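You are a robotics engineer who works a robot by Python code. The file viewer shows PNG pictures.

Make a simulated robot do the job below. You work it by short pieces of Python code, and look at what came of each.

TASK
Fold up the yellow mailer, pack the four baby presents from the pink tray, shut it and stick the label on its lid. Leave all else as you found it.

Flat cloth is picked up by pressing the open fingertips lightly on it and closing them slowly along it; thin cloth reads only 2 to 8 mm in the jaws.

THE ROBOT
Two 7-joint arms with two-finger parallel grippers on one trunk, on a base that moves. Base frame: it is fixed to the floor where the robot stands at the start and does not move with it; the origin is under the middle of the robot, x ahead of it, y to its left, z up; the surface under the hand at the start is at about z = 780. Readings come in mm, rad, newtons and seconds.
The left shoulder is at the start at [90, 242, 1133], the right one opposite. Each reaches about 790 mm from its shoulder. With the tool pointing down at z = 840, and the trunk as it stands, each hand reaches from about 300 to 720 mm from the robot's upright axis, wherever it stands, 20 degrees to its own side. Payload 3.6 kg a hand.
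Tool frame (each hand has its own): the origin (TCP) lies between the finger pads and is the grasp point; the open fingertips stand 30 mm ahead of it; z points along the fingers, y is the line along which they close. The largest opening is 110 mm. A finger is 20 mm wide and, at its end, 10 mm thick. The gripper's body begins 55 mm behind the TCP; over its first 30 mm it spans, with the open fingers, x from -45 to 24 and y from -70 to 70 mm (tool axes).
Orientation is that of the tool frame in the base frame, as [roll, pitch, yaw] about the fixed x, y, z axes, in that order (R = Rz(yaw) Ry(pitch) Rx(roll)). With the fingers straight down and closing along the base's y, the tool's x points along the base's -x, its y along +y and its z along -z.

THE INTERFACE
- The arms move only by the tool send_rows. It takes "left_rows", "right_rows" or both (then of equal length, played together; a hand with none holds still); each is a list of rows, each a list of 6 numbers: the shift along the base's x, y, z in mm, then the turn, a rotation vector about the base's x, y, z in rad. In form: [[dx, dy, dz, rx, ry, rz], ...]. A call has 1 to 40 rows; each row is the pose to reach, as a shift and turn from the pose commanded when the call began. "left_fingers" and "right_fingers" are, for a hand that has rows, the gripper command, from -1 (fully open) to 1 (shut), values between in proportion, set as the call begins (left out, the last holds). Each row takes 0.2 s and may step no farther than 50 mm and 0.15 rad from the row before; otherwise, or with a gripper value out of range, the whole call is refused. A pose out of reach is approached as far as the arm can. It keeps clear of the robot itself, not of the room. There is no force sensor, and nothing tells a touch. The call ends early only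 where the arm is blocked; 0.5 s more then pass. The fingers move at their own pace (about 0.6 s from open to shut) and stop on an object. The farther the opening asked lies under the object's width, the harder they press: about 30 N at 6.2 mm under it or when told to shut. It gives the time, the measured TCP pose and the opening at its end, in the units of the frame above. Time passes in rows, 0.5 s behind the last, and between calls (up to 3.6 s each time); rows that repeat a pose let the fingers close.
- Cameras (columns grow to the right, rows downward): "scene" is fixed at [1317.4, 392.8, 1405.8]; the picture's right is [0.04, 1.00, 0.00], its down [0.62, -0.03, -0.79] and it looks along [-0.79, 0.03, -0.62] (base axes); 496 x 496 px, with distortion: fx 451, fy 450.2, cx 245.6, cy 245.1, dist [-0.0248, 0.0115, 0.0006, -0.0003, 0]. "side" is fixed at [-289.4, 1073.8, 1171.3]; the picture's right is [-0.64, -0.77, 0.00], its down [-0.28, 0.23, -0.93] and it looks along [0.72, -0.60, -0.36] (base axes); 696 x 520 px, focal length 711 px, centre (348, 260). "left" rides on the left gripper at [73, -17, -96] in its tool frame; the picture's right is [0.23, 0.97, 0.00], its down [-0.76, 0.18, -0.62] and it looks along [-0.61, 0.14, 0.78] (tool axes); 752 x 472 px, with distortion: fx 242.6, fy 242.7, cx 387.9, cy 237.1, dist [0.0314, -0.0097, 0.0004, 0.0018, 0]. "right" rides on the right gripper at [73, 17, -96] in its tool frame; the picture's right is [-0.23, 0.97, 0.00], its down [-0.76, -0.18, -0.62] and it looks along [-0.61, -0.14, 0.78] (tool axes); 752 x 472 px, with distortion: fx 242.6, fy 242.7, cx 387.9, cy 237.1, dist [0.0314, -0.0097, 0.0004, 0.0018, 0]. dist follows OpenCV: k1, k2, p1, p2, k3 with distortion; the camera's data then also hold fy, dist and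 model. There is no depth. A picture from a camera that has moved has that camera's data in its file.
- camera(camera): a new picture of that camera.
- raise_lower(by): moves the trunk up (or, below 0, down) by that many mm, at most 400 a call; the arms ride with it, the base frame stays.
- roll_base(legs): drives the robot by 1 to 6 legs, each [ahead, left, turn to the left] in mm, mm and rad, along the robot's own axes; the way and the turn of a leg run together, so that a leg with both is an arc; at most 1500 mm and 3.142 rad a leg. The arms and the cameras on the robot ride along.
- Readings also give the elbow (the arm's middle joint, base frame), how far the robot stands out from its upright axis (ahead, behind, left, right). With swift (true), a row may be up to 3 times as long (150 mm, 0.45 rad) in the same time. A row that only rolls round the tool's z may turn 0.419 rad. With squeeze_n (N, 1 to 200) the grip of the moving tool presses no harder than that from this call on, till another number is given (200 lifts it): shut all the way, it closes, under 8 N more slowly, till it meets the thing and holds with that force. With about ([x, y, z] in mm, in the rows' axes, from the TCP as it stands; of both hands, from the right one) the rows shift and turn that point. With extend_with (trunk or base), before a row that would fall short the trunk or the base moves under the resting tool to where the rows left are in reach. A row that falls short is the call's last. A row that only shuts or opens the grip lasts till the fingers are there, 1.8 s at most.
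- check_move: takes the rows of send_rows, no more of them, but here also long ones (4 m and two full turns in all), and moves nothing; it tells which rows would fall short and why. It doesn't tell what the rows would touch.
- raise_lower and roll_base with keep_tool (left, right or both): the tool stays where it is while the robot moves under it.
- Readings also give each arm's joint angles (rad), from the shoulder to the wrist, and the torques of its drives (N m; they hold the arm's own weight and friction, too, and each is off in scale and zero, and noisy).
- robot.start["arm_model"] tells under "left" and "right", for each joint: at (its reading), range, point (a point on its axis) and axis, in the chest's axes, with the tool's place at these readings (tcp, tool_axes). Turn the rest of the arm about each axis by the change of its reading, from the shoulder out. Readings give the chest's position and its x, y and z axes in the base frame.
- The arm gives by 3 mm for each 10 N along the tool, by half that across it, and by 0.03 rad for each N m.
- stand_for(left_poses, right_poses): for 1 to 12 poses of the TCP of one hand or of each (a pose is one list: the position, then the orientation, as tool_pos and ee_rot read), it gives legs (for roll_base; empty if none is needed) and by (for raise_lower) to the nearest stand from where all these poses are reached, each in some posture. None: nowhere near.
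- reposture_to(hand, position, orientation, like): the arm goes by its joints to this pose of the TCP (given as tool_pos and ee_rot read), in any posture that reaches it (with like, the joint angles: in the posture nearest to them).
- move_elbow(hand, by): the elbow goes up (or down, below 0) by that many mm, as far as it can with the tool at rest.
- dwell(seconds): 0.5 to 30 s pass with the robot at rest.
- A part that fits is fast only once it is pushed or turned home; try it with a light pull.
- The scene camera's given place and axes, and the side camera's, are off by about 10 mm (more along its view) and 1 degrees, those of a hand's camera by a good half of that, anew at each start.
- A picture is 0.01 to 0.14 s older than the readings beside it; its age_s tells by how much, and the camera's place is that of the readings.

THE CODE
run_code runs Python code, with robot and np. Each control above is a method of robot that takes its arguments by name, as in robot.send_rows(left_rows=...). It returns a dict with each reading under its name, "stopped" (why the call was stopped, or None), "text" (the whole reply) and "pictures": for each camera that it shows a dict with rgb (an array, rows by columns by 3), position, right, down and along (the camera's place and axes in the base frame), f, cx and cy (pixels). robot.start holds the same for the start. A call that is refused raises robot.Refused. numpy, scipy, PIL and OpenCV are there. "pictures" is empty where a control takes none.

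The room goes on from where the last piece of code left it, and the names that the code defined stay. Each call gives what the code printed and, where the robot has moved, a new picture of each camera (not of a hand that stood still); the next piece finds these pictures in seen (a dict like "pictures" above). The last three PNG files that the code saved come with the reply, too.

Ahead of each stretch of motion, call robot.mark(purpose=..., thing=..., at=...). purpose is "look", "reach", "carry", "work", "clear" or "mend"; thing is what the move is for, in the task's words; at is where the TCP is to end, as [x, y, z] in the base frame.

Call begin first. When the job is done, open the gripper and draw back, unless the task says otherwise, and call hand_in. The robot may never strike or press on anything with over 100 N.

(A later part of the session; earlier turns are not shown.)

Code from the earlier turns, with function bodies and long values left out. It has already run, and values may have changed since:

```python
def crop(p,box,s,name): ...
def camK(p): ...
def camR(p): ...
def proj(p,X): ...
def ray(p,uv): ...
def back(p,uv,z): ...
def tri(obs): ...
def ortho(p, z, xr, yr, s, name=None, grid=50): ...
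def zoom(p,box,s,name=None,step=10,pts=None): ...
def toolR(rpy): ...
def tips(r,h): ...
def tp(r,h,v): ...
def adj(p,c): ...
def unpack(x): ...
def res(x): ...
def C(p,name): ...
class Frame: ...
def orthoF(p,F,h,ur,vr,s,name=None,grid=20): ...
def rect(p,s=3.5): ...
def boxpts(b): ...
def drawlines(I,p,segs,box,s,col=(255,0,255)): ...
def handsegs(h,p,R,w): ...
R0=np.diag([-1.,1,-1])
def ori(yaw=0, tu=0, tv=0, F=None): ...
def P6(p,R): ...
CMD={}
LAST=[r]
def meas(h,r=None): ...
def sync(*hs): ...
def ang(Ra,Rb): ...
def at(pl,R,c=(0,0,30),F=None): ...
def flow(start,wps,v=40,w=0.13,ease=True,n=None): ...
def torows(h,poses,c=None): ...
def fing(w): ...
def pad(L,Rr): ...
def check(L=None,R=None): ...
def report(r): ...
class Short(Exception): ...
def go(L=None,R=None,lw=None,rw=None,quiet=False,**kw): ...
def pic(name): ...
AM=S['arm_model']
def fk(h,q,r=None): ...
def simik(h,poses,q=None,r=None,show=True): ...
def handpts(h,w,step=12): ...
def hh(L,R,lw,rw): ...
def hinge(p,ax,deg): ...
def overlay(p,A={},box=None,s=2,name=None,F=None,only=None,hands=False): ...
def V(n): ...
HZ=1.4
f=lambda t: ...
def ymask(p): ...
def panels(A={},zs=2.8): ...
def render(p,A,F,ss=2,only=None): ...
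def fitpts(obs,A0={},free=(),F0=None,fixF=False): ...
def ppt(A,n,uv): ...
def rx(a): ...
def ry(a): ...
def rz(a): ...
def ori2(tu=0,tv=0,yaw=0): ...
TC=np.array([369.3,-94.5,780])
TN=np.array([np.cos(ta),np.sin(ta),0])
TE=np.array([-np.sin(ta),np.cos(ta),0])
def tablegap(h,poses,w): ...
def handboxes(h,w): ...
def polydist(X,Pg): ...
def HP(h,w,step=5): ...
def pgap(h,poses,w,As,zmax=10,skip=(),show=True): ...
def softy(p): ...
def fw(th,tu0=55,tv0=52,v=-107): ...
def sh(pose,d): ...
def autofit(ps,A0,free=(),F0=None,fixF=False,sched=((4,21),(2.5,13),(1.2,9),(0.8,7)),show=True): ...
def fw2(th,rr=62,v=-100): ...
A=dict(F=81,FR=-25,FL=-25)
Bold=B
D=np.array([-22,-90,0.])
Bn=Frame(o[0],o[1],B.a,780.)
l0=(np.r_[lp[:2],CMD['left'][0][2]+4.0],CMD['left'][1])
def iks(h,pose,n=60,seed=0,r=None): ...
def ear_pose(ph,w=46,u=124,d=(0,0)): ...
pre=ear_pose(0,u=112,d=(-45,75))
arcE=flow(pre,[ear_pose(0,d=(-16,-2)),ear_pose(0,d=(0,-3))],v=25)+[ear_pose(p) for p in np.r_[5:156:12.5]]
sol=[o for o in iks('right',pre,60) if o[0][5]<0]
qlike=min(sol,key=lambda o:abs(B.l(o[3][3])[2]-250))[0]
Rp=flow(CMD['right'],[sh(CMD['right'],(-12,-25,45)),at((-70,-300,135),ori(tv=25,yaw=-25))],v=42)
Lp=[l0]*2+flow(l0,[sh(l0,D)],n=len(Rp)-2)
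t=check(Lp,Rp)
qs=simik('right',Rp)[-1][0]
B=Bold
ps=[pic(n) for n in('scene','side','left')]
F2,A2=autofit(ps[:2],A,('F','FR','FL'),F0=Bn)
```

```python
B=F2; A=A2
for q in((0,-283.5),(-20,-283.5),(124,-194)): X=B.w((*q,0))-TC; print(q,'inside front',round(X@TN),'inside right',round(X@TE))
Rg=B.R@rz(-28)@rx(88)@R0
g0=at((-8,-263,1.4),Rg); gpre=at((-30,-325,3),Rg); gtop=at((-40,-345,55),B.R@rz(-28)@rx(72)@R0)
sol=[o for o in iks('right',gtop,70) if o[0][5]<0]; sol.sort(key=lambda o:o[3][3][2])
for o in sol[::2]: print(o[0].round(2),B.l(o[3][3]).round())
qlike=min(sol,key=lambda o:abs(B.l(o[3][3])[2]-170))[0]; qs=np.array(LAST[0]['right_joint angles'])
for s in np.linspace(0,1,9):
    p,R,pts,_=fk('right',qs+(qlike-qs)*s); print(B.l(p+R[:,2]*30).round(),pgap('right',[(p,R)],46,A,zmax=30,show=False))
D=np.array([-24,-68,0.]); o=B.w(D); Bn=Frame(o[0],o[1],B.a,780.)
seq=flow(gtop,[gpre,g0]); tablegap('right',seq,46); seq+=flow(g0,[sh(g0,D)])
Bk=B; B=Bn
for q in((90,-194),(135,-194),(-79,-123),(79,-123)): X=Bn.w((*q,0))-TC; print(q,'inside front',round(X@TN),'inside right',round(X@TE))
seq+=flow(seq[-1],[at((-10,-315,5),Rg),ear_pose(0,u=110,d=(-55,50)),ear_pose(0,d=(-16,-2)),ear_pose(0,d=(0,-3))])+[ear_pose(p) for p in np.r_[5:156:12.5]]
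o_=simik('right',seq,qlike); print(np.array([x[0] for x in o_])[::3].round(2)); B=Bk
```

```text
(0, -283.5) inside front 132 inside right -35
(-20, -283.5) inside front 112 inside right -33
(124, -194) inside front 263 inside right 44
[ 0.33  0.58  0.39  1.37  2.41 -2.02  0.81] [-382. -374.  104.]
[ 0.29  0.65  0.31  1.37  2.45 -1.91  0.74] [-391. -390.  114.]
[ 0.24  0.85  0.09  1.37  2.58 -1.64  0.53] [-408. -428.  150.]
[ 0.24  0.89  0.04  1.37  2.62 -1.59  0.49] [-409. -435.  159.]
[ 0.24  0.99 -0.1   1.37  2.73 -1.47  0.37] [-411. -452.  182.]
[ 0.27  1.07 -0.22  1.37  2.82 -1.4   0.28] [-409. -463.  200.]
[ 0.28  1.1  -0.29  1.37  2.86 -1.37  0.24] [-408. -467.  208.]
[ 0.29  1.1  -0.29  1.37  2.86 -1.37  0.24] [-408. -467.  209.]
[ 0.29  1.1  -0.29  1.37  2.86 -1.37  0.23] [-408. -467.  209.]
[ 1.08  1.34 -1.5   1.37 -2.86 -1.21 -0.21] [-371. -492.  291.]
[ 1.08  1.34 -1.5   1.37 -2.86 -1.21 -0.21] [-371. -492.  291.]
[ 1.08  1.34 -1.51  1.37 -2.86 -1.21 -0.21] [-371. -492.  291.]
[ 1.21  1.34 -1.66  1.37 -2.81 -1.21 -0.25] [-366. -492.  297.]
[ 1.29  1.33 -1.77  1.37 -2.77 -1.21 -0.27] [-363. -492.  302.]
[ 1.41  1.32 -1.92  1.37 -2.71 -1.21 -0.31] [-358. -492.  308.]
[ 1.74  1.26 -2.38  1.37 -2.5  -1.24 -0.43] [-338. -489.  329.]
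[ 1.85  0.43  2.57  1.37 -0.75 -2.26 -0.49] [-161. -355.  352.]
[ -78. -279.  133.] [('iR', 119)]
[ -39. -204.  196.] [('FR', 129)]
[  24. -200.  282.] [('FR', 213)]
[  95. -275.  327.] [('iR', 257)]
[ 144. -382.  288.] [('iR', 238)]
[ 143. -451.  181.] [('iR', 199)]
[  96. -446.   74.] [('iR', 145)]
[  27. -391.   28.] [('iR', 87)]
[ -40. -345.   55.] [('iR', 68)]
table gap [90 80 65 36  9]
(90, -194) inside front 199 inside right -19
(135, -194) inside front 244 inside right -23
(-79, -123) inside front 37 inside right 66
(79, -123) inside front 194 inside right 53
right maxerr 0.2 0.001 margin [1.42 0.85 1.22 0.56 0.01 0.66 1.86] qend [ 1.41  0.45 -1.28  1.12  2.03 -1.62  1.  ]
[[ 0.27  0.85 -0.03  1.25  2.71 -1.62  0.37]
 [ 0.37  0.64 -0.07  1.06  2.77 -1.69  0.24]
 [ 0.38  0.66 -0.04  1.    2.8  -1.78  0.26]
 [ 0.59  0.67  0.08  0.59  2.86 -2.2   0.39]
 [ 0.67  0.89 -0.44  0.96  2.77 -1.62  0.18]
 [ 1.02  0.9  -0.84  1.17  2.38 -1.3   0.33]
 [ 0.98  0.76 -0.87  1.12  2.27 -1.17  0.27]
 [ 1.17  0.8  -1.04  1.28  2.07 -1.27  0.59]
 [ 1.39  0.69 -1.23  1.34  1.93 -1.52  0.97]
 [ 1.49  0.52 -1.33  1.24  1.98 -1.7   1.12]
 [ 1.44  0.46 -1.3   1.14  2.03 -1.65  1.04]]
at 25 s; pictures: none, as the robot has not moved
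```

```python
Rg=B.R@rz(-33)@rx(86)@R0
gtop=at((-45,-335,55),B.R@rz(-33)@rx(70)@R0)
qlike=simik('right',[gtop]*2,qlike)[-1][0]
robot.mark(purpose='reach',thing='yellow mailer: overhanging right end',at=list(gtop[0]))
P=P6(*gtop)
r=robot.reposture_to(hand='right',position=P[:3],orientation=P[3:],like=list(map(float,qlike))); LAST[0]=r
CMD['right']=gtop; report(r)
```

```text
right maxerr 0.0 0.0 margin [1.24 1.36 2.52 0.98 0.29 1.54 2.57] qend [ 0.09  0.96  0.04  1.53  2.57 -1.32  0.44]
left tip [ -6.3 -12.7   3. ] err [-2.2  0.6  4.1] [0.    0.001 0.001] w 110.2 elbow [293.9, 398.1, 954.6] q [1.121, -0.016, -1.091, 1.337, 1.621, -2.26, 1.916] tq [11.5, -3.86, 2.66, 2.78, 0.27, 0.07, -0.01]
right tip [ -43.8 -335.8   55.6] err [ 1.1 -0.7  0.5] [ 0.    -0.001 -0.004] w 45.9 elbow [96.0, -323.8, 956.8] q [0.08, 0.96, 0.049, 1.536, 2.564, -1.318, 0.433] tq [5.68, 12.37, 6.95, 3.79, 0.85, 0.06, 0.07]
t 30.3 stopped None chest [32.0, 170.4, 1137.8]
at 30 s; pictures: scene, right, side
```

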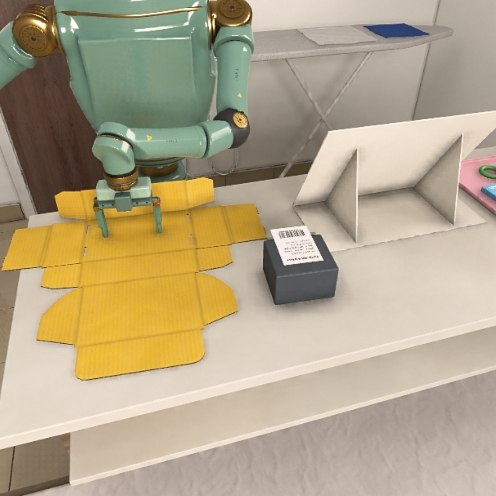

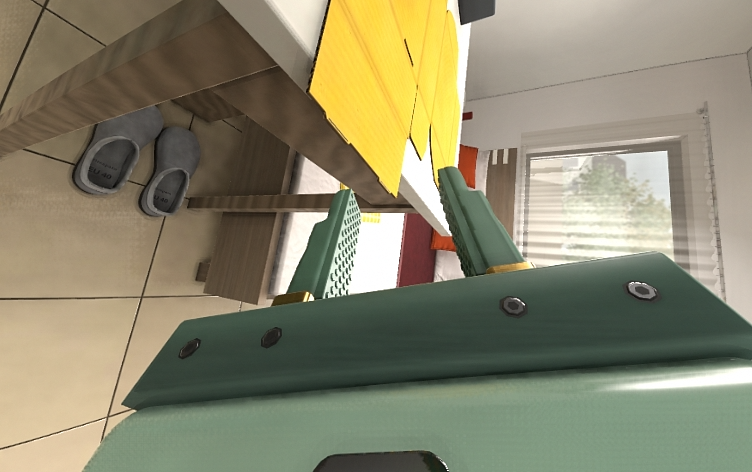

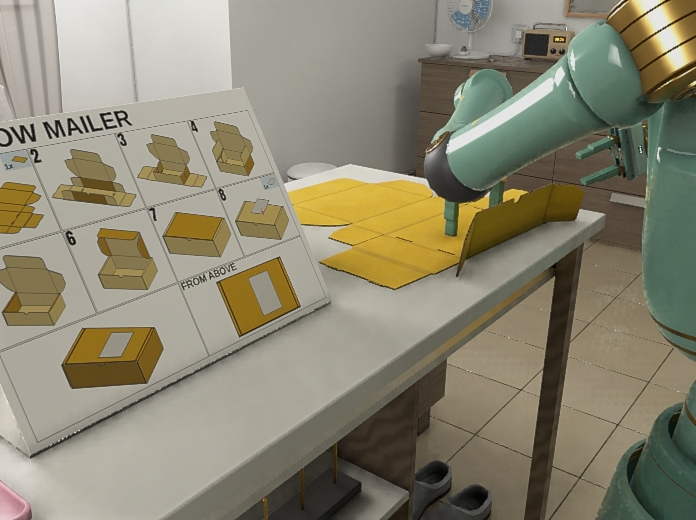

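```python
Rg=B.R@rz(-33)@rx(89)@R0
g0=at((-8,-263,1.4),Rg); gpre=at((-28,-300,4),Rg)
Rp=flow(CMD['right'],[gpre,g0],v=28); tablegap('right',Rp,46)
pull=flow(g0,[sh(g0,D)],v=22)
check(R=Rp+pull)
robot.mark(purpose='reach',thing='yellow mailer: overhanging right end',at=list(g0[0]))
go(R=Rp,quiet=True)
lp,lR=meas('left')
r=go([(CMD['left'][0]+np.array([0,0,11.]),CMD['left'][1])]*2,[g0]*2,rw=0,squeeze_n=25)
assert 0.5<r['right_width']<4.5
robot.mark(purpose='carry',thing='yellow mailer: slide so its back ear overhangs',at=list(pull[-1][0]))
r=go(R=pull)
ps=[pic(n) for n in('scene','side','left')]
F2,A2=autofit(ps[:2],A,('F','FR','FL'),F0=Bn)
overlay(ps[2],A2,(0,0,752,370),2,'a.png',F2); overlay(ps[0],A2,(0,150,290,385),5,'b.png',F2)
```

```text
table gap [77 62 43 24  8]
every row is in reach
left tip [ -5.4 -13.4  11.6] err [-1.3 -0.1  1.7] [-0.     0.     0.001] w 110.2 elbow [295.4, 402.1, 960.8] q [1.14, -0.01, -1.093, 1.354, 1.662, -2.288, 1.948] tq [14.68, -4.65, 4.32, 3.41, 0.02, -0.16, -0.01]
right tip [  -7.7 -262.2    0.6] err [ 0.3  0.8 -0.9] [ 0.002 -0.003  0.   ] w 14.1 elbow [132.2, -214.5, 861.8] q [0.278, 0.483, 0.119, 1.222, 2.543, -1.593, 0.295] tq [7.71, 7.71, 3.43, 5.29, 1.02, -0.05, 0.03]
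t 32.5 stopped None chest [33.1, 171.2, 1137.4]
Traceback (most recent call last):
  File "code37", line 11, in <module>
    assert 0.5<r['right_width']<4.5
           ^^^^^^^^^^^^^^^^^^^^^^^^
AssertionError
at 33 s; pictures: scene, right, left, side
```

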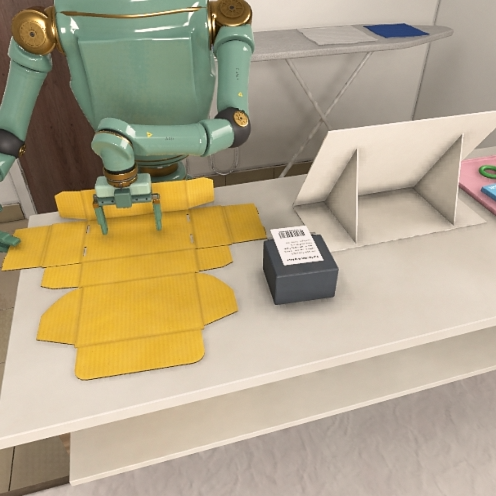

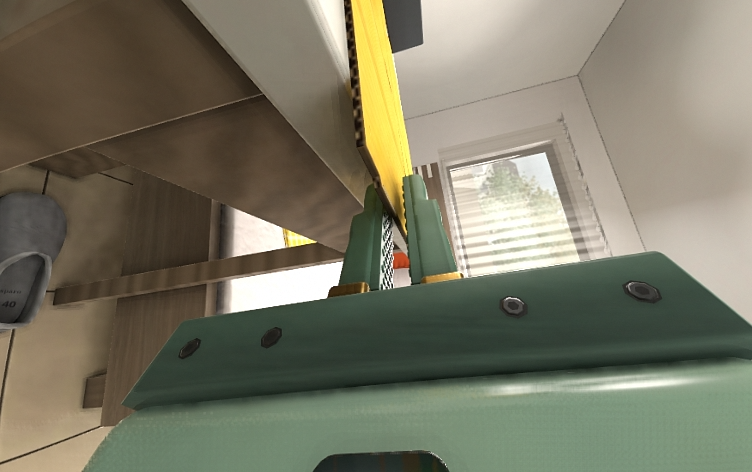

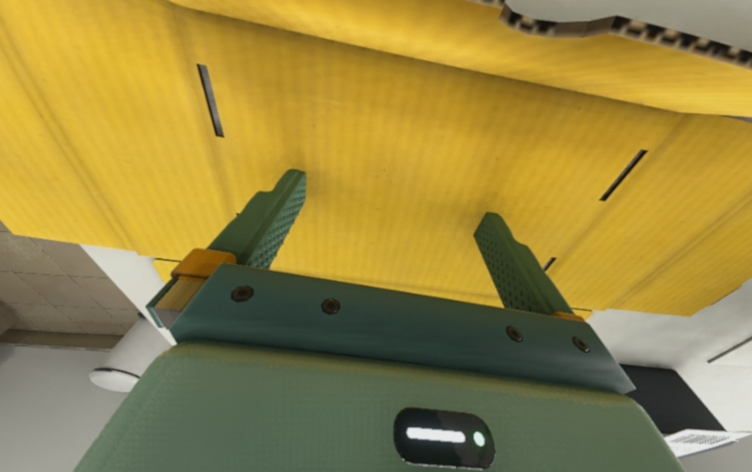

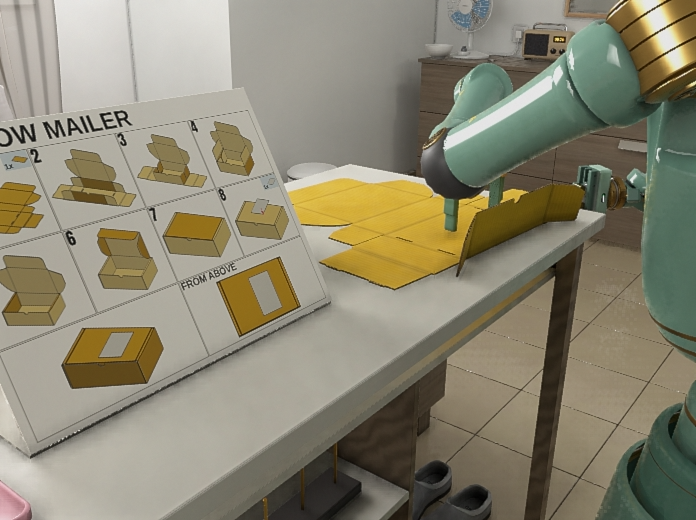

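```python
r=go(R=[g0],rw=0)
assert 0.3<r['right_width']<4.5
robot.mark(purpose='carry',thing='yellow mailer: slide so its back ear overhangs',at=list(pull[-1][0]))
r=go(R=pull)
ps=[pic(n) for n in('scene','side','left')]
F2,A2=autofit(ps[:2],A,('F','FR','FL'),F0=Bn)
overlay(ps[2],A2,(0,0,752,370),2,'a.png',F2); overlay(ps[0],A2,(0,150,290,385),5,'b.png',F2)
```

```text
left tip [ -5.6 -13.4  11.8] err [-1.5 -0.1  1.9] [-0.     0.     0.001] w 110.2 elbow [296.5, 402.8, 960.0] q [1.14, -0.01, -1.093, 1.354, 1.662, -2.288, 1.948] tq [14.15, -4.51, 4.38, 3.64, -0.05, -0.06, -0.03]
right tip [  -8.3 -262.7    2.4] err [-0.3  0.3  0.8] [ 0.005 -0.004  0.   ] w 2.4 elbow [129.7, -211.5, 864.7] q [0.276, 0.48, 0.119, 1.22, 2.546, -1.595, 0.29] tq [7.77, 7.57, 3.63, 5.15, 0.81, 0.05, 0.06]
t 33.3 stopped None chest [32.8, 171.3, 1137.5]
left tip [ -5.5 -13.4  11.8] err [-1.4 -0.1  1.9] [-0.     0.     0.001] w 110.2 elbow [296.5, 402.8, 960.0] q [1.138, -0.01, -1.093, 1.353, 1.66, -2.286, 1.946] tq [13.6, -4.7, 4.49, 3.32, -0.09, 0.02, -0.07]
right tip [ -33.8 -330.3    2.7] err [-1.8  0.7  1.1] [ 0.007 -0.004  0.001] w 2.2 elbow [139.0, -230.5, 876.2] q [0.312, 0.545, 0.237, 1.038, 2.665, -1.861, 0.356] tq [7.04, 9.55, 3.65, 4.59, 0.71, 0.16, 0.14]
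t 34.6 stopped None chest [32.7, 171.2, 1137.9]
frame [449.5 111.  780. ] 8.35 {'F': 77.2, 'FR': -25.4, 'FL': -23.1}
at 35 s; pictures: scene, right, side, a.png, b.png
```

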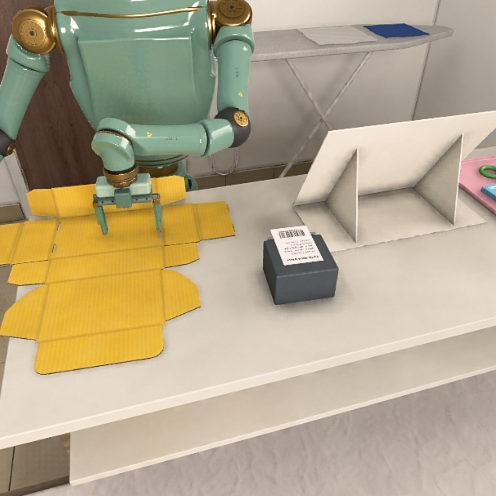

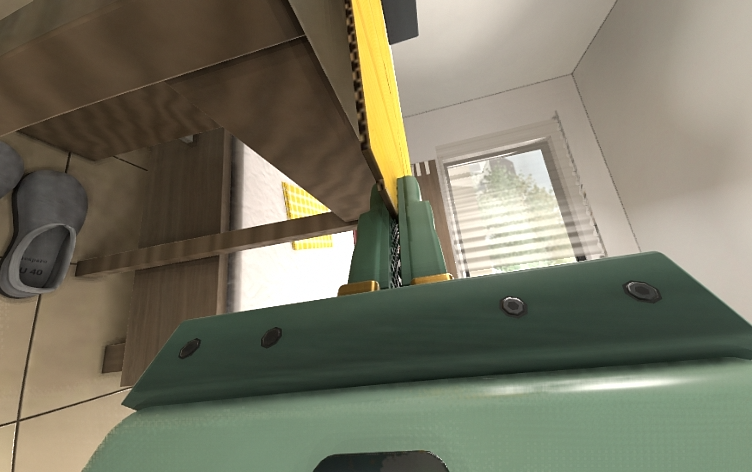

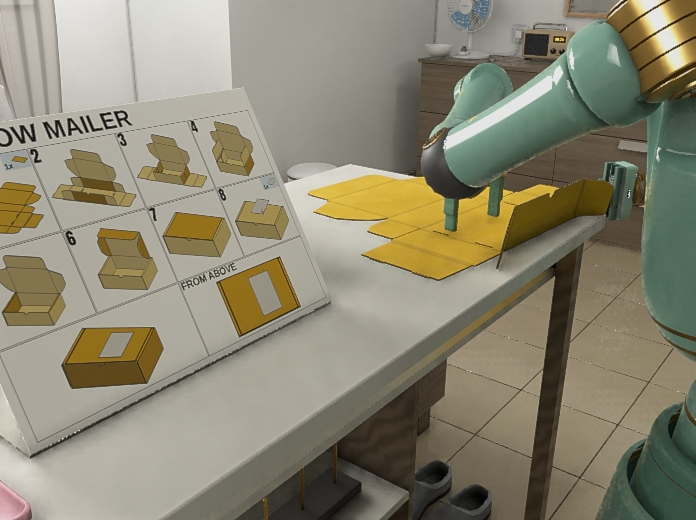

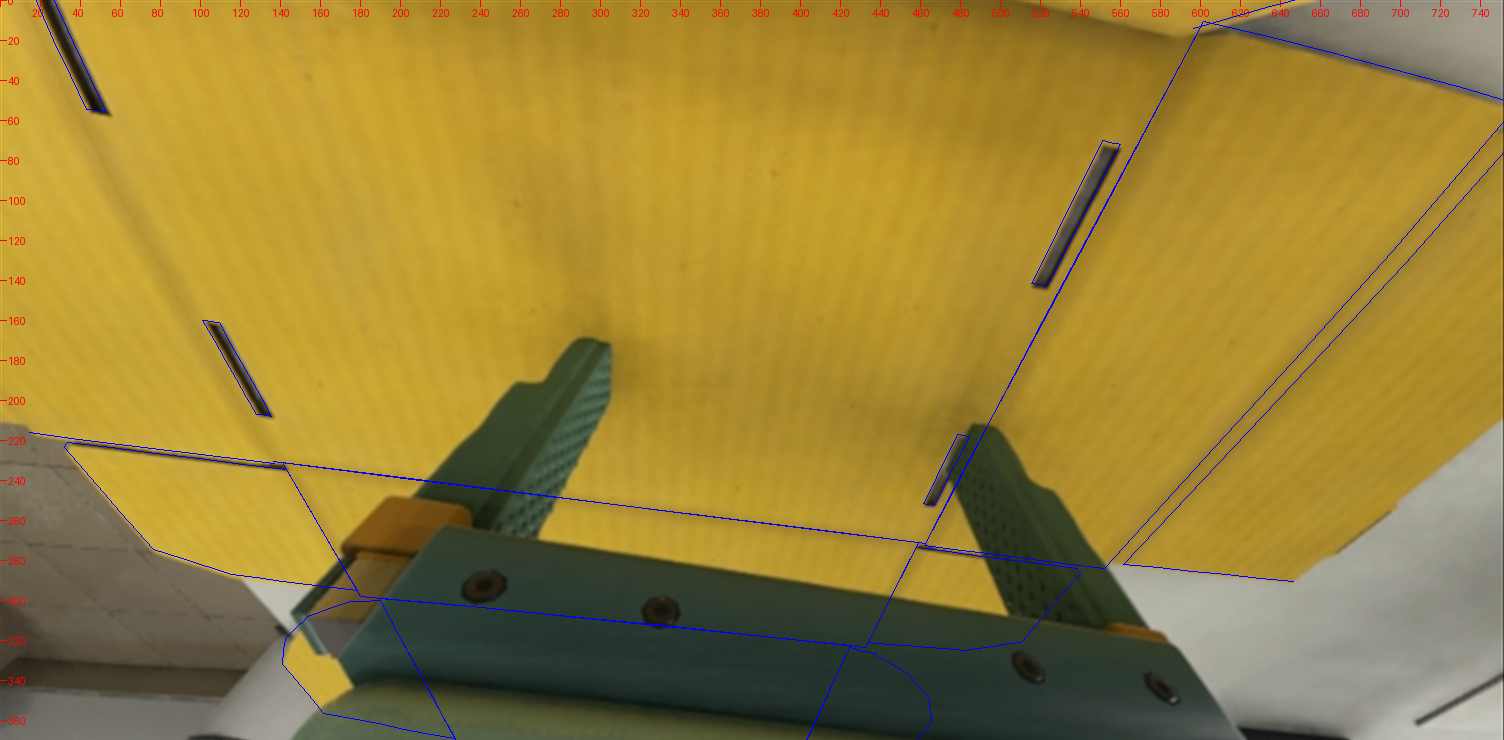

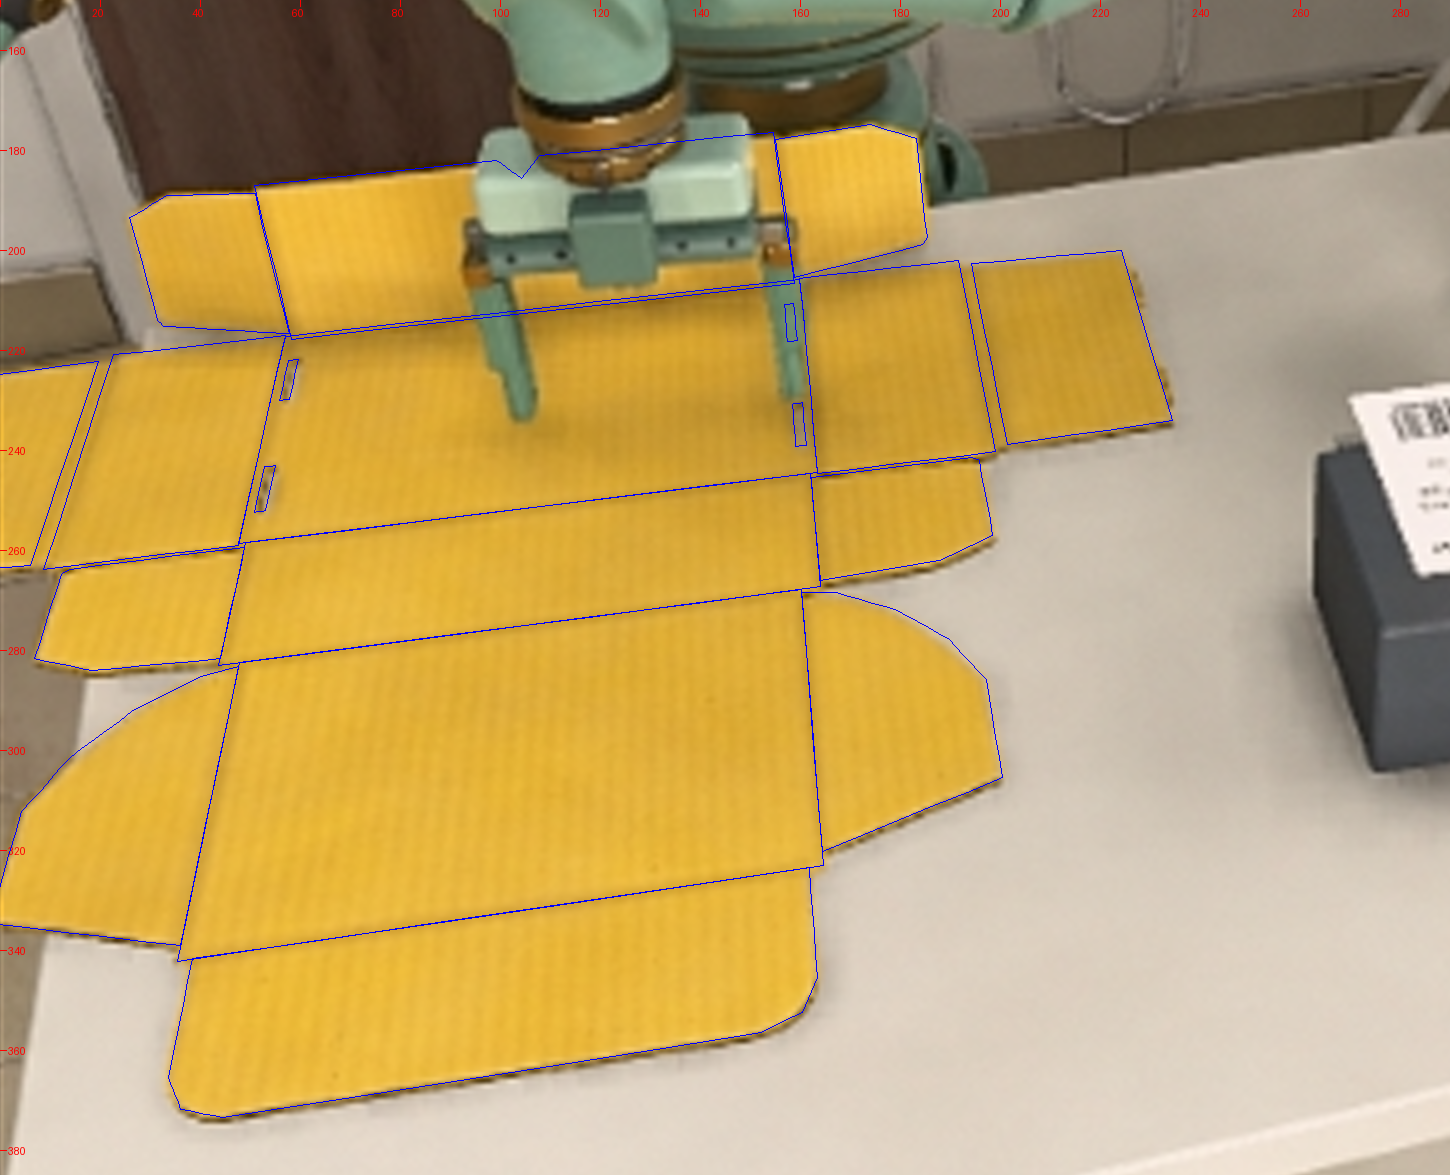

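```python
B=F2; A=A2
def ear_pose(ph,w=46,u=126,d=(0,0)):
    t=np.radians(ph); tv=np.interp(ph,[0,90,160],[50,10,22]); R=ori(tv=tv,tu=np.interp(ph,[0,120],[18,0]))
    if ph<=80:
        ov=np.interp(ph,[0,40,80],[14,14,16])
        return at((u,-120-74*np.cos(t)-HZ*np.sin(t)+d[0],HZ+74*np.sin(t)-HZ*np.cos(t)+d[1]),R,(0,-w/2,30-ov))
    return at((u,-120-58*np.cos(t)-HZ*np.sin(t),HZ+58*np.sin(t)-HZ*np.cos(t)),R,(0,-w/2,30))
Rg=CMD['right'][1]
Rp=[CMD['right']]+flow(CMD['right'],[at((-22,-298,3),Rg),at((0,-308,45),B.R@rz(-33)@rx(75)@R0),ear_pose(0,u=100,d=(-62,62)),ear_pose(0,u=124,d=(-22,4))],v=36)
Lp=[(CMD['left'][0]+np.array([0,0,-9.]),CMD['left'][1]),(CMD['left'][0]+np.array([0,0,-16.5]),CMD['left'][1])]
arcE=[ear_pose(0,d=(-8,-3)),ear_pose(0,d=(0,-2))]+[ear_pose(p) for p in np.r_[5:156:12.5]]
simik('right',Rp+arcE); t=check(R=Rp+arcE); pgap('right',Rp+arcE,46,[A]*(len(Rp)+2)+[dict(A,BR=p) for p in np.r_[5:156:12.5]],zmax=30,skip=('BR',)); tablegap('right',Rp+arcE,46); hh(None,arcE,110,46)
```

```text
right maxerr 0.3 0.001 margin [1.45 0.71 1.75 0.89 0.13 0.77 1.77] qend [ 1.18  0.31 -0.76  1.11  1.78 -1.98  1.1 ]
every row is in reach
panel gap iR:21 iR:21 iR:22 iR:16 iR:24 iR:31 iR:32 iR:36 iR:41 iR:46 iR:41 iR:35 iR:16 iR:11 iR:12 iR:22 oR:37 oR:42 oR:48 oR:55 B:56 B:56 B:55 B:52 B:48 B:41 B:32 B:21
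table gap [ 74  96 108 115 123 128 121 108  94  82  64  44  29  17   9  10  13  21  32  42  50  55  57  55  51  44  35  24]
hand gap [168 162 160 156 149 139 129 110  92  80  77  75  68  61  55]
at 35 s; pictures: scene, side
```

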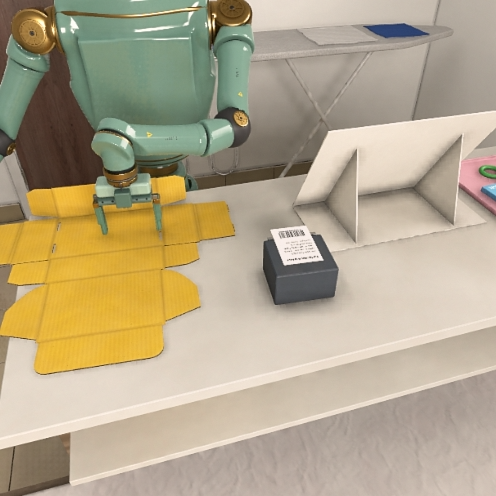

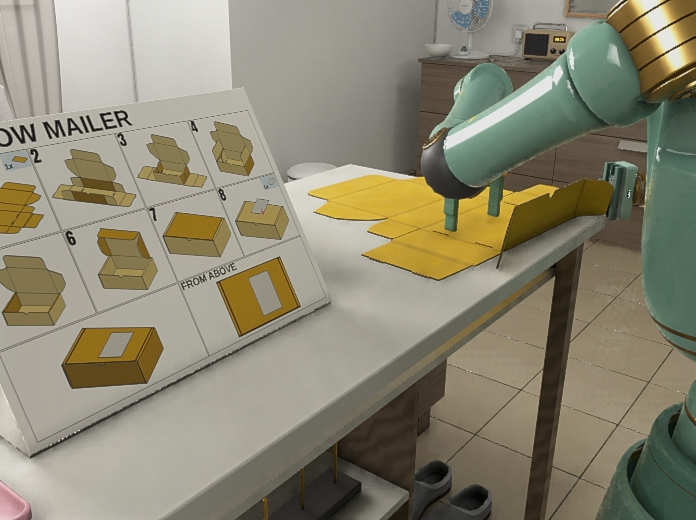

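```python
robot.mark(purpose='reach',thing='yellow mailer: right back ear',at=list(Rp[-1][0]))
r=go(Lp,[Rp[0]]+Rp,rw=46,squeeze_n=200)
ps=[pic(n) for n in('scene','side','right')]
overlay(ps[2],A,(0,0,752,370),2,'a.png')
```

```text
left tip [18.9 55.8  3.2] err [-2.   0.9  9.8] [-0.001 -0.003  0.001] w 110.1 elbow [293.8, 400.2, 956.1] q [1.122, -0.016, -1.093, 1.335, 1.62, -2.257, 1.913] tq [6.18, -1.81, 0.55, 0.45, 0.06, 0.25, -0.09]
right tip [ 129.1 -188.8   12.3] err [ 0.9  2.1 -0.8] [0.003 0.003 0.002] w 46.2 elbow [276.4, -186.8, 929.6] q [0.859, 0.452, -0.105, 0.981, 1.89, -1.812, 0.48] tq [13.41, 5.86, 3.71, 6.01, 0.69, 0.31, 0.13]
t 37.8 stopped None chest [33.5, 170.5, 1138.2]
at 38 s; pictures: scene, right, left, side, a.png
```

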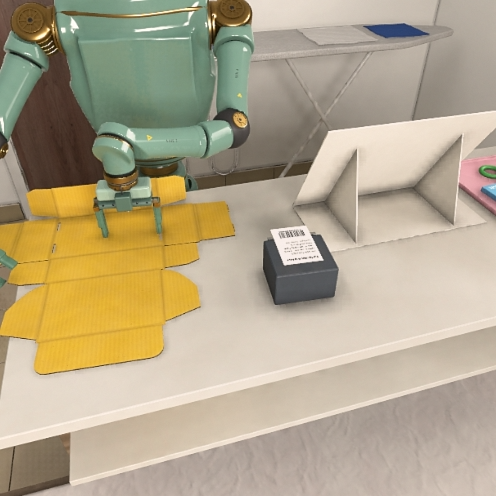

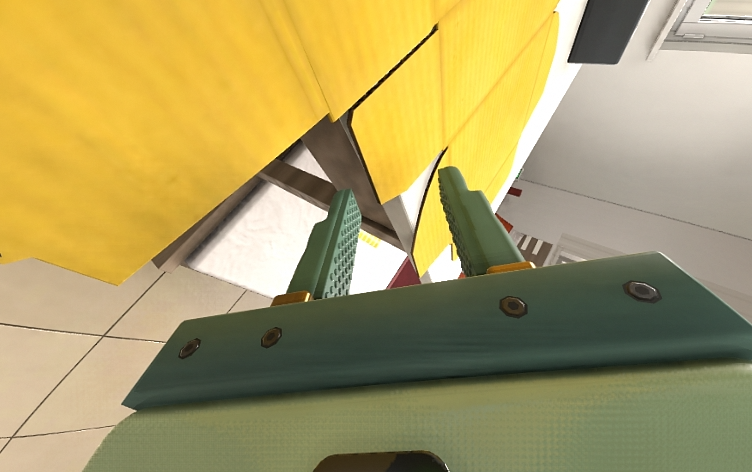

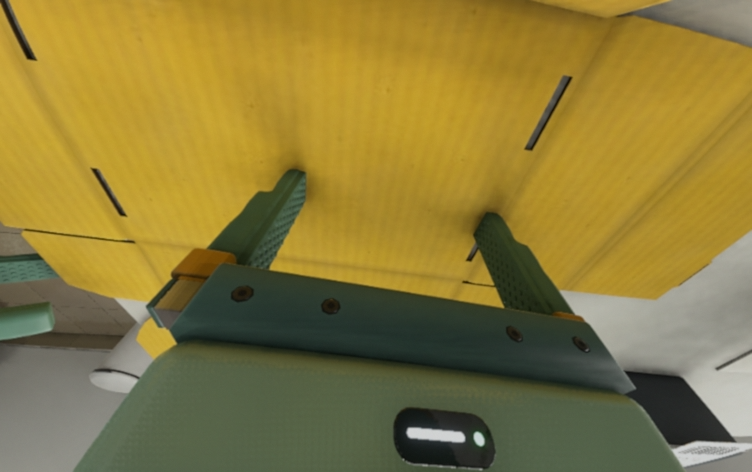

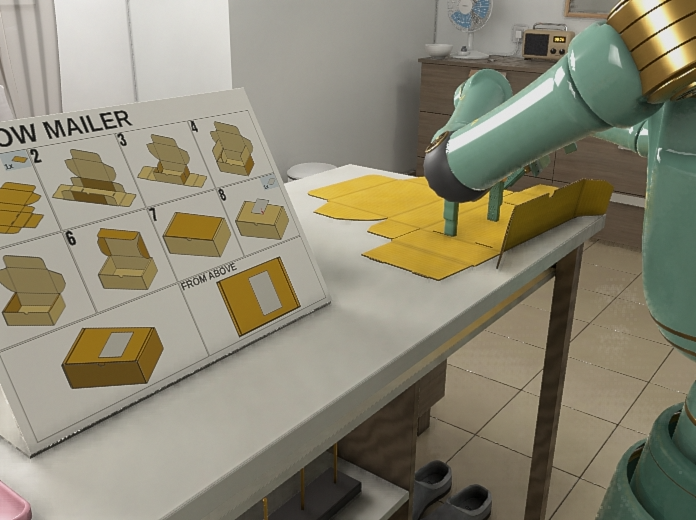

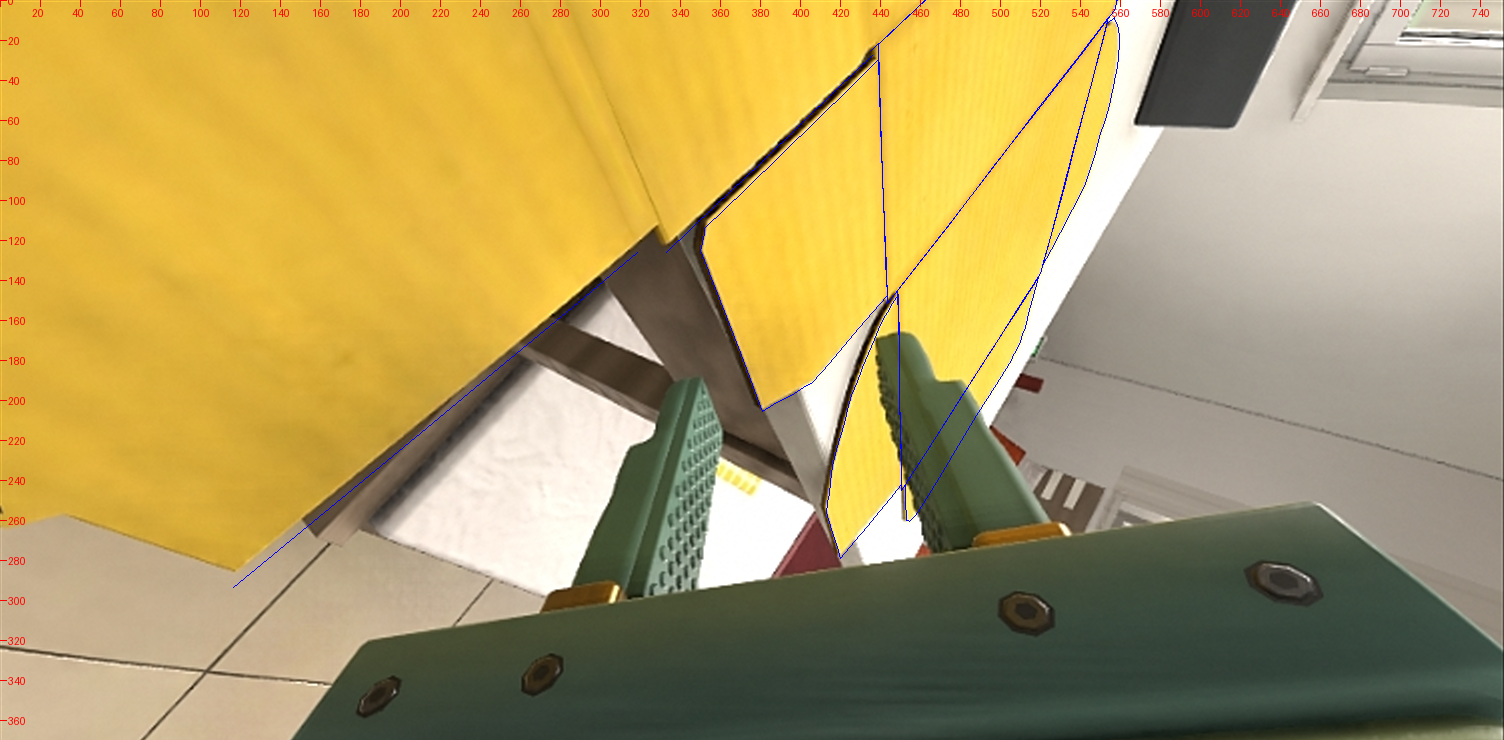

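```python
arcE=[ear_pose(0,d=(-8,-3)),ear_pose(0,d=(0,-2))]+[ear_pose(p) for p in (6,16,29,42,55,68,80,95,110,125,140,152,162)]
robot.mark(purpose='work',thing='yellow mailer: crease right back ear',at=list(arcE[-1][0]))
r=go(R=arcE)
ps=[pic(n) for n in('scene','side','right')]
overlay(ps[2],dict(A,BR=158),(0,0,752,370),2,'a.png'); overlay(ps[0],dict(A,BR=158),(0,150,200,330),6,'b.png',hands=True)
```

```text
left tip [18.9 55.8  3.2] err [-2.   0.9  9.8] [-0.001 -0.003  0.001] w 110.1 elbow [293.8, 400.2, 956.1] q [1.122, -0.016, -1.093, 1.335, 1.62, -2.257, 1.913] tq [6.46, -1.94, 0.45, 0.51, 0.05, 0.12, -0.05]
right tip [125.2 -45.1  30.4] err [-0.8 -1.2  1.1] [0.001 0.    0.001] w 46.3 elbow [331.6, -107.9, 965.3] q [1.11, 0.244, -0.592, 1.103, 1.691, -2.08, 1.094] tq [15.97, -0.39, 4.28, 4.83, 0.48, 0.14, 0.1]
t 41.1 stopped None chest [33.6, 170.5, 1138.0]
at 41 s; pictures: scene, right, side, a.png, b.png
```

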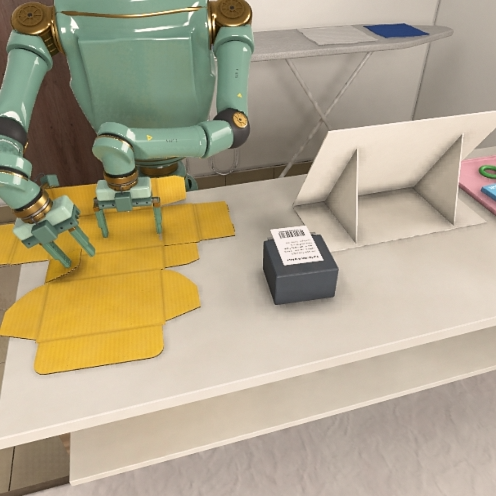

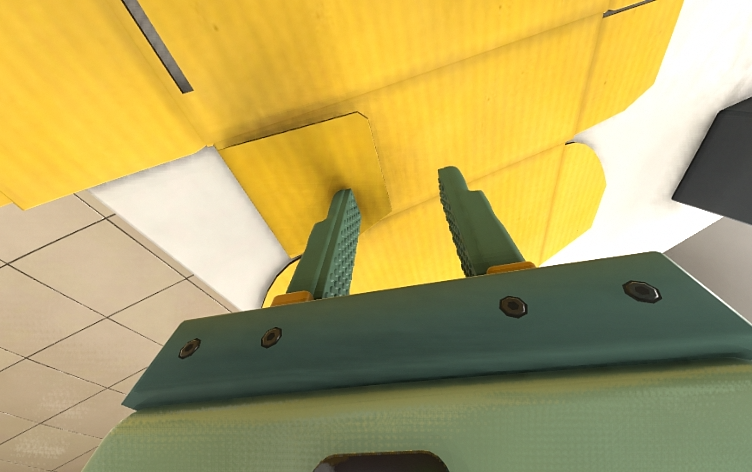

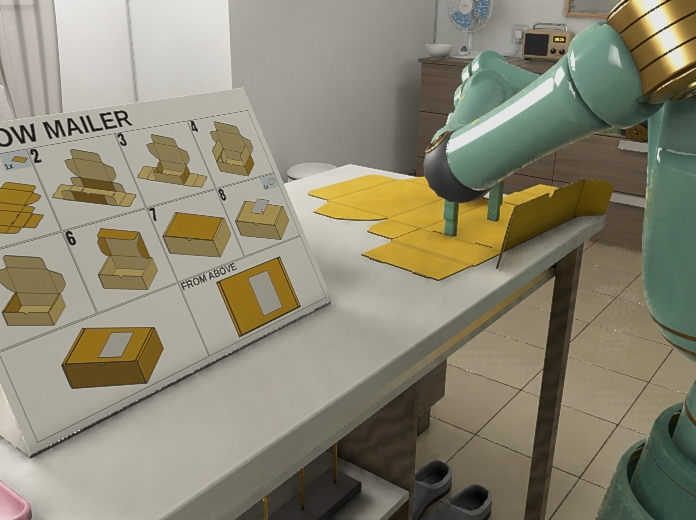

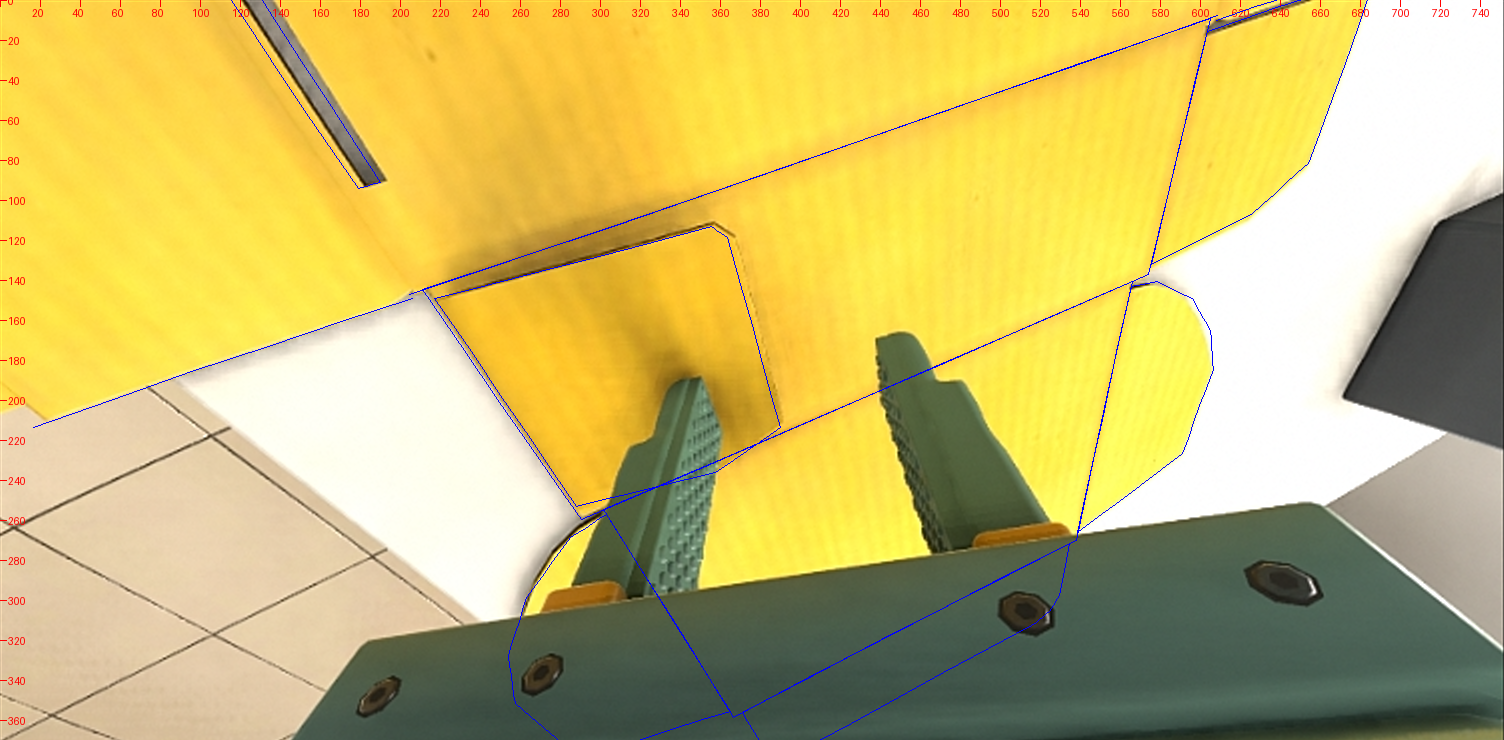

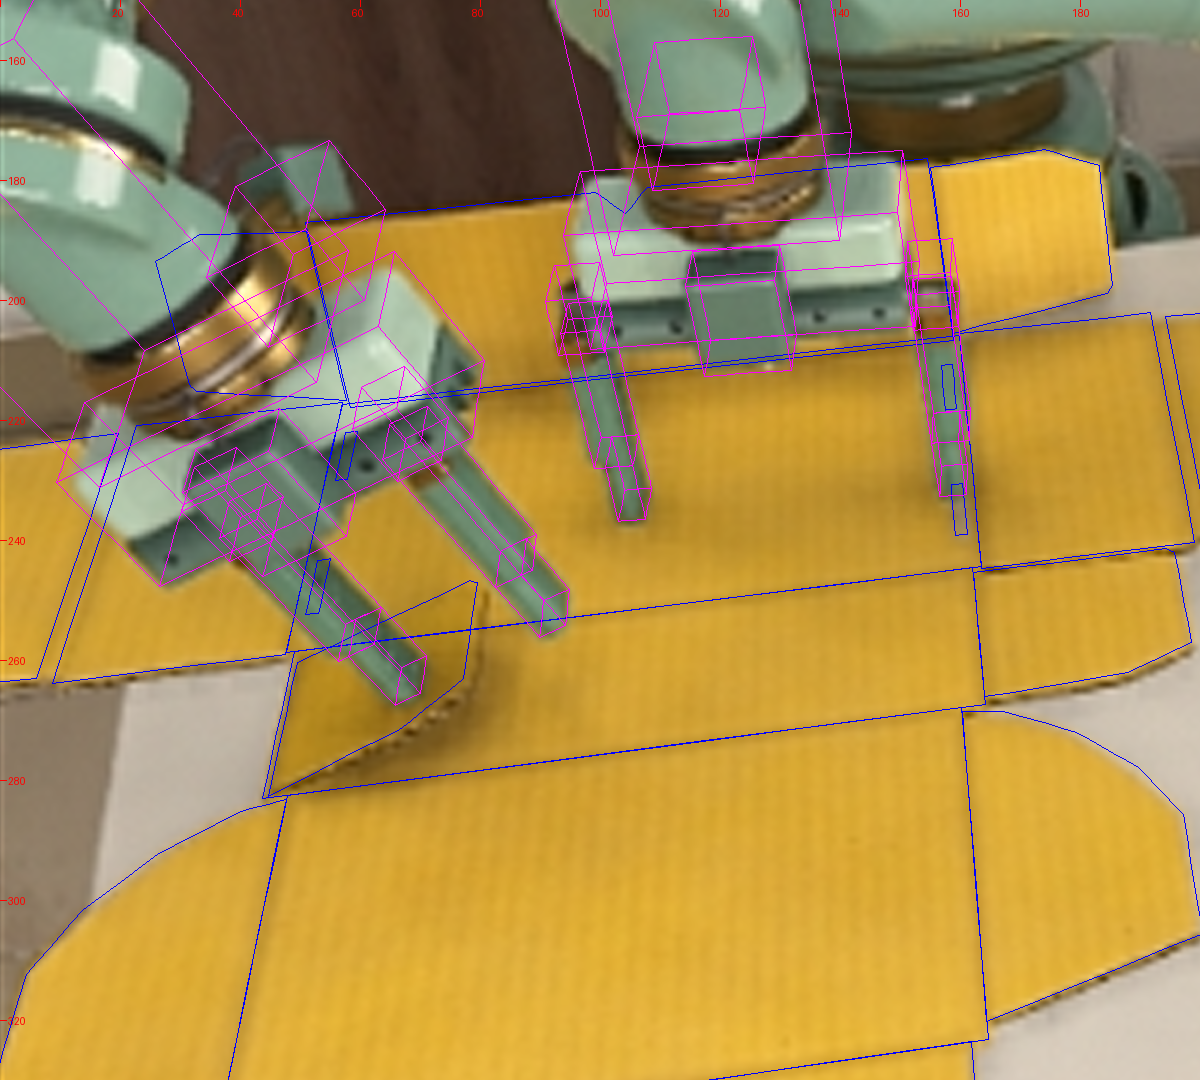

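```python
aG,bG=46.,55.
def wall_pose(th,tu,v=-120):
    t=np.radians(th); return at((79+aG*np.cos(t)-bG*np.sin(t),v,HZ+aG*np.sin(t)+bG*np.cos(t)),ori(tu=tu),(0,0,15))
g=wall_pose(0,-5)
Rp=flow(CMD['right'],[ear_pose(140),ear_pose(115),(lambda e:(e[0],ori(tv=6,tu=-2)))(ear_pose(90)),g],v=24)
THS=[0,4,10,18,27,37,47,57,67,77,86,91]; TUS=[-5,-1,5,13,21,28,30,29,27,24,21,19]
arcB=[wall_pose(t,u) for t,u in zip(THS,TUS)]
hold=at((27,-120,4.5),ori(tu=10))
seq=Rp+arcB+flow(arcB[-1],[hold],v=10)
o_=simik('right',seq); check(R=seq); print(np.array([B.l(x[3][3]) for x in o_])[::3].round())
pgap('right',arcB+[hold],3,[dict(A,BR=90,B=t) for t in THS+[91]],zmax=-55,skip=('BR',)); hh(None,seq,110,3)
pgap('left',[meas('left')],110,dict(A,BR=90,B=91),zmax=-40)
robot.mark(purpose='reach',thing='yellow mailer: right back ear',at=list(g[0]))
r=go(R=Rp)
pr=pic('right'); 
obs=None
overlay(pr,dict(A,BR=86),(150,0,600,330),3,'a.png')
```

```text
right maxerr 0.2 0.001 margin [1.72 0.66 1.8  0.5  1.09 0.49 1.52] qend [ 0.84  0.58 -0.75  1.83  1.52 -2.18  1.47]
every row is in reach
[[-146. -205.  193.]
 [-134. -215.  221.]
 [-141. -221.  211.]
 [-203. -275.  165.]
 [-245. -299.  148.]
 [-249. -304.  149.]
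 [-241. -298.  150.]]
panel gap lid:119 lid:119 lid:119 F:116 F:92 F:68 F:55 F:47 F:42 F:39 F:37 wR:32 wR:19
hand gap [68 77 85 89 92 92 86 77 67 61 56 55 55 54 54 53 52 50 48 47 47]
panel gap lid:11
left tip [18.8 55.8  3.2] err [-2.   0.9  9.8] [-0.001 -0.001  0.001] w 110.1 elbow [293.5, 402.5, 956.8] q [1.122, -0.016, -1.093, 1.335, 1.621, -2.257, 1.913] tq [6.66, -1.7, 0.64, 0.28, 0.01, 0.19, -0.13]
right tip [ 124.  -119.9   42.1] err [0.4 0.  0.7] [0.002 0.003 0.004] w 46.2 elbow [349.9, -113.3, 1001.9] q [1.258, 0.274, -0.78, 1.012, 1.723, -2.356, 1.264] tq [16.1, 0.48, 4.34, 4.28, -0.04, -0.24, 0.12]
t 42.4 stopped None chest [33.7, 170.6, 1138.0]
at 42 s; pictures: scene, right, side, a.png
```

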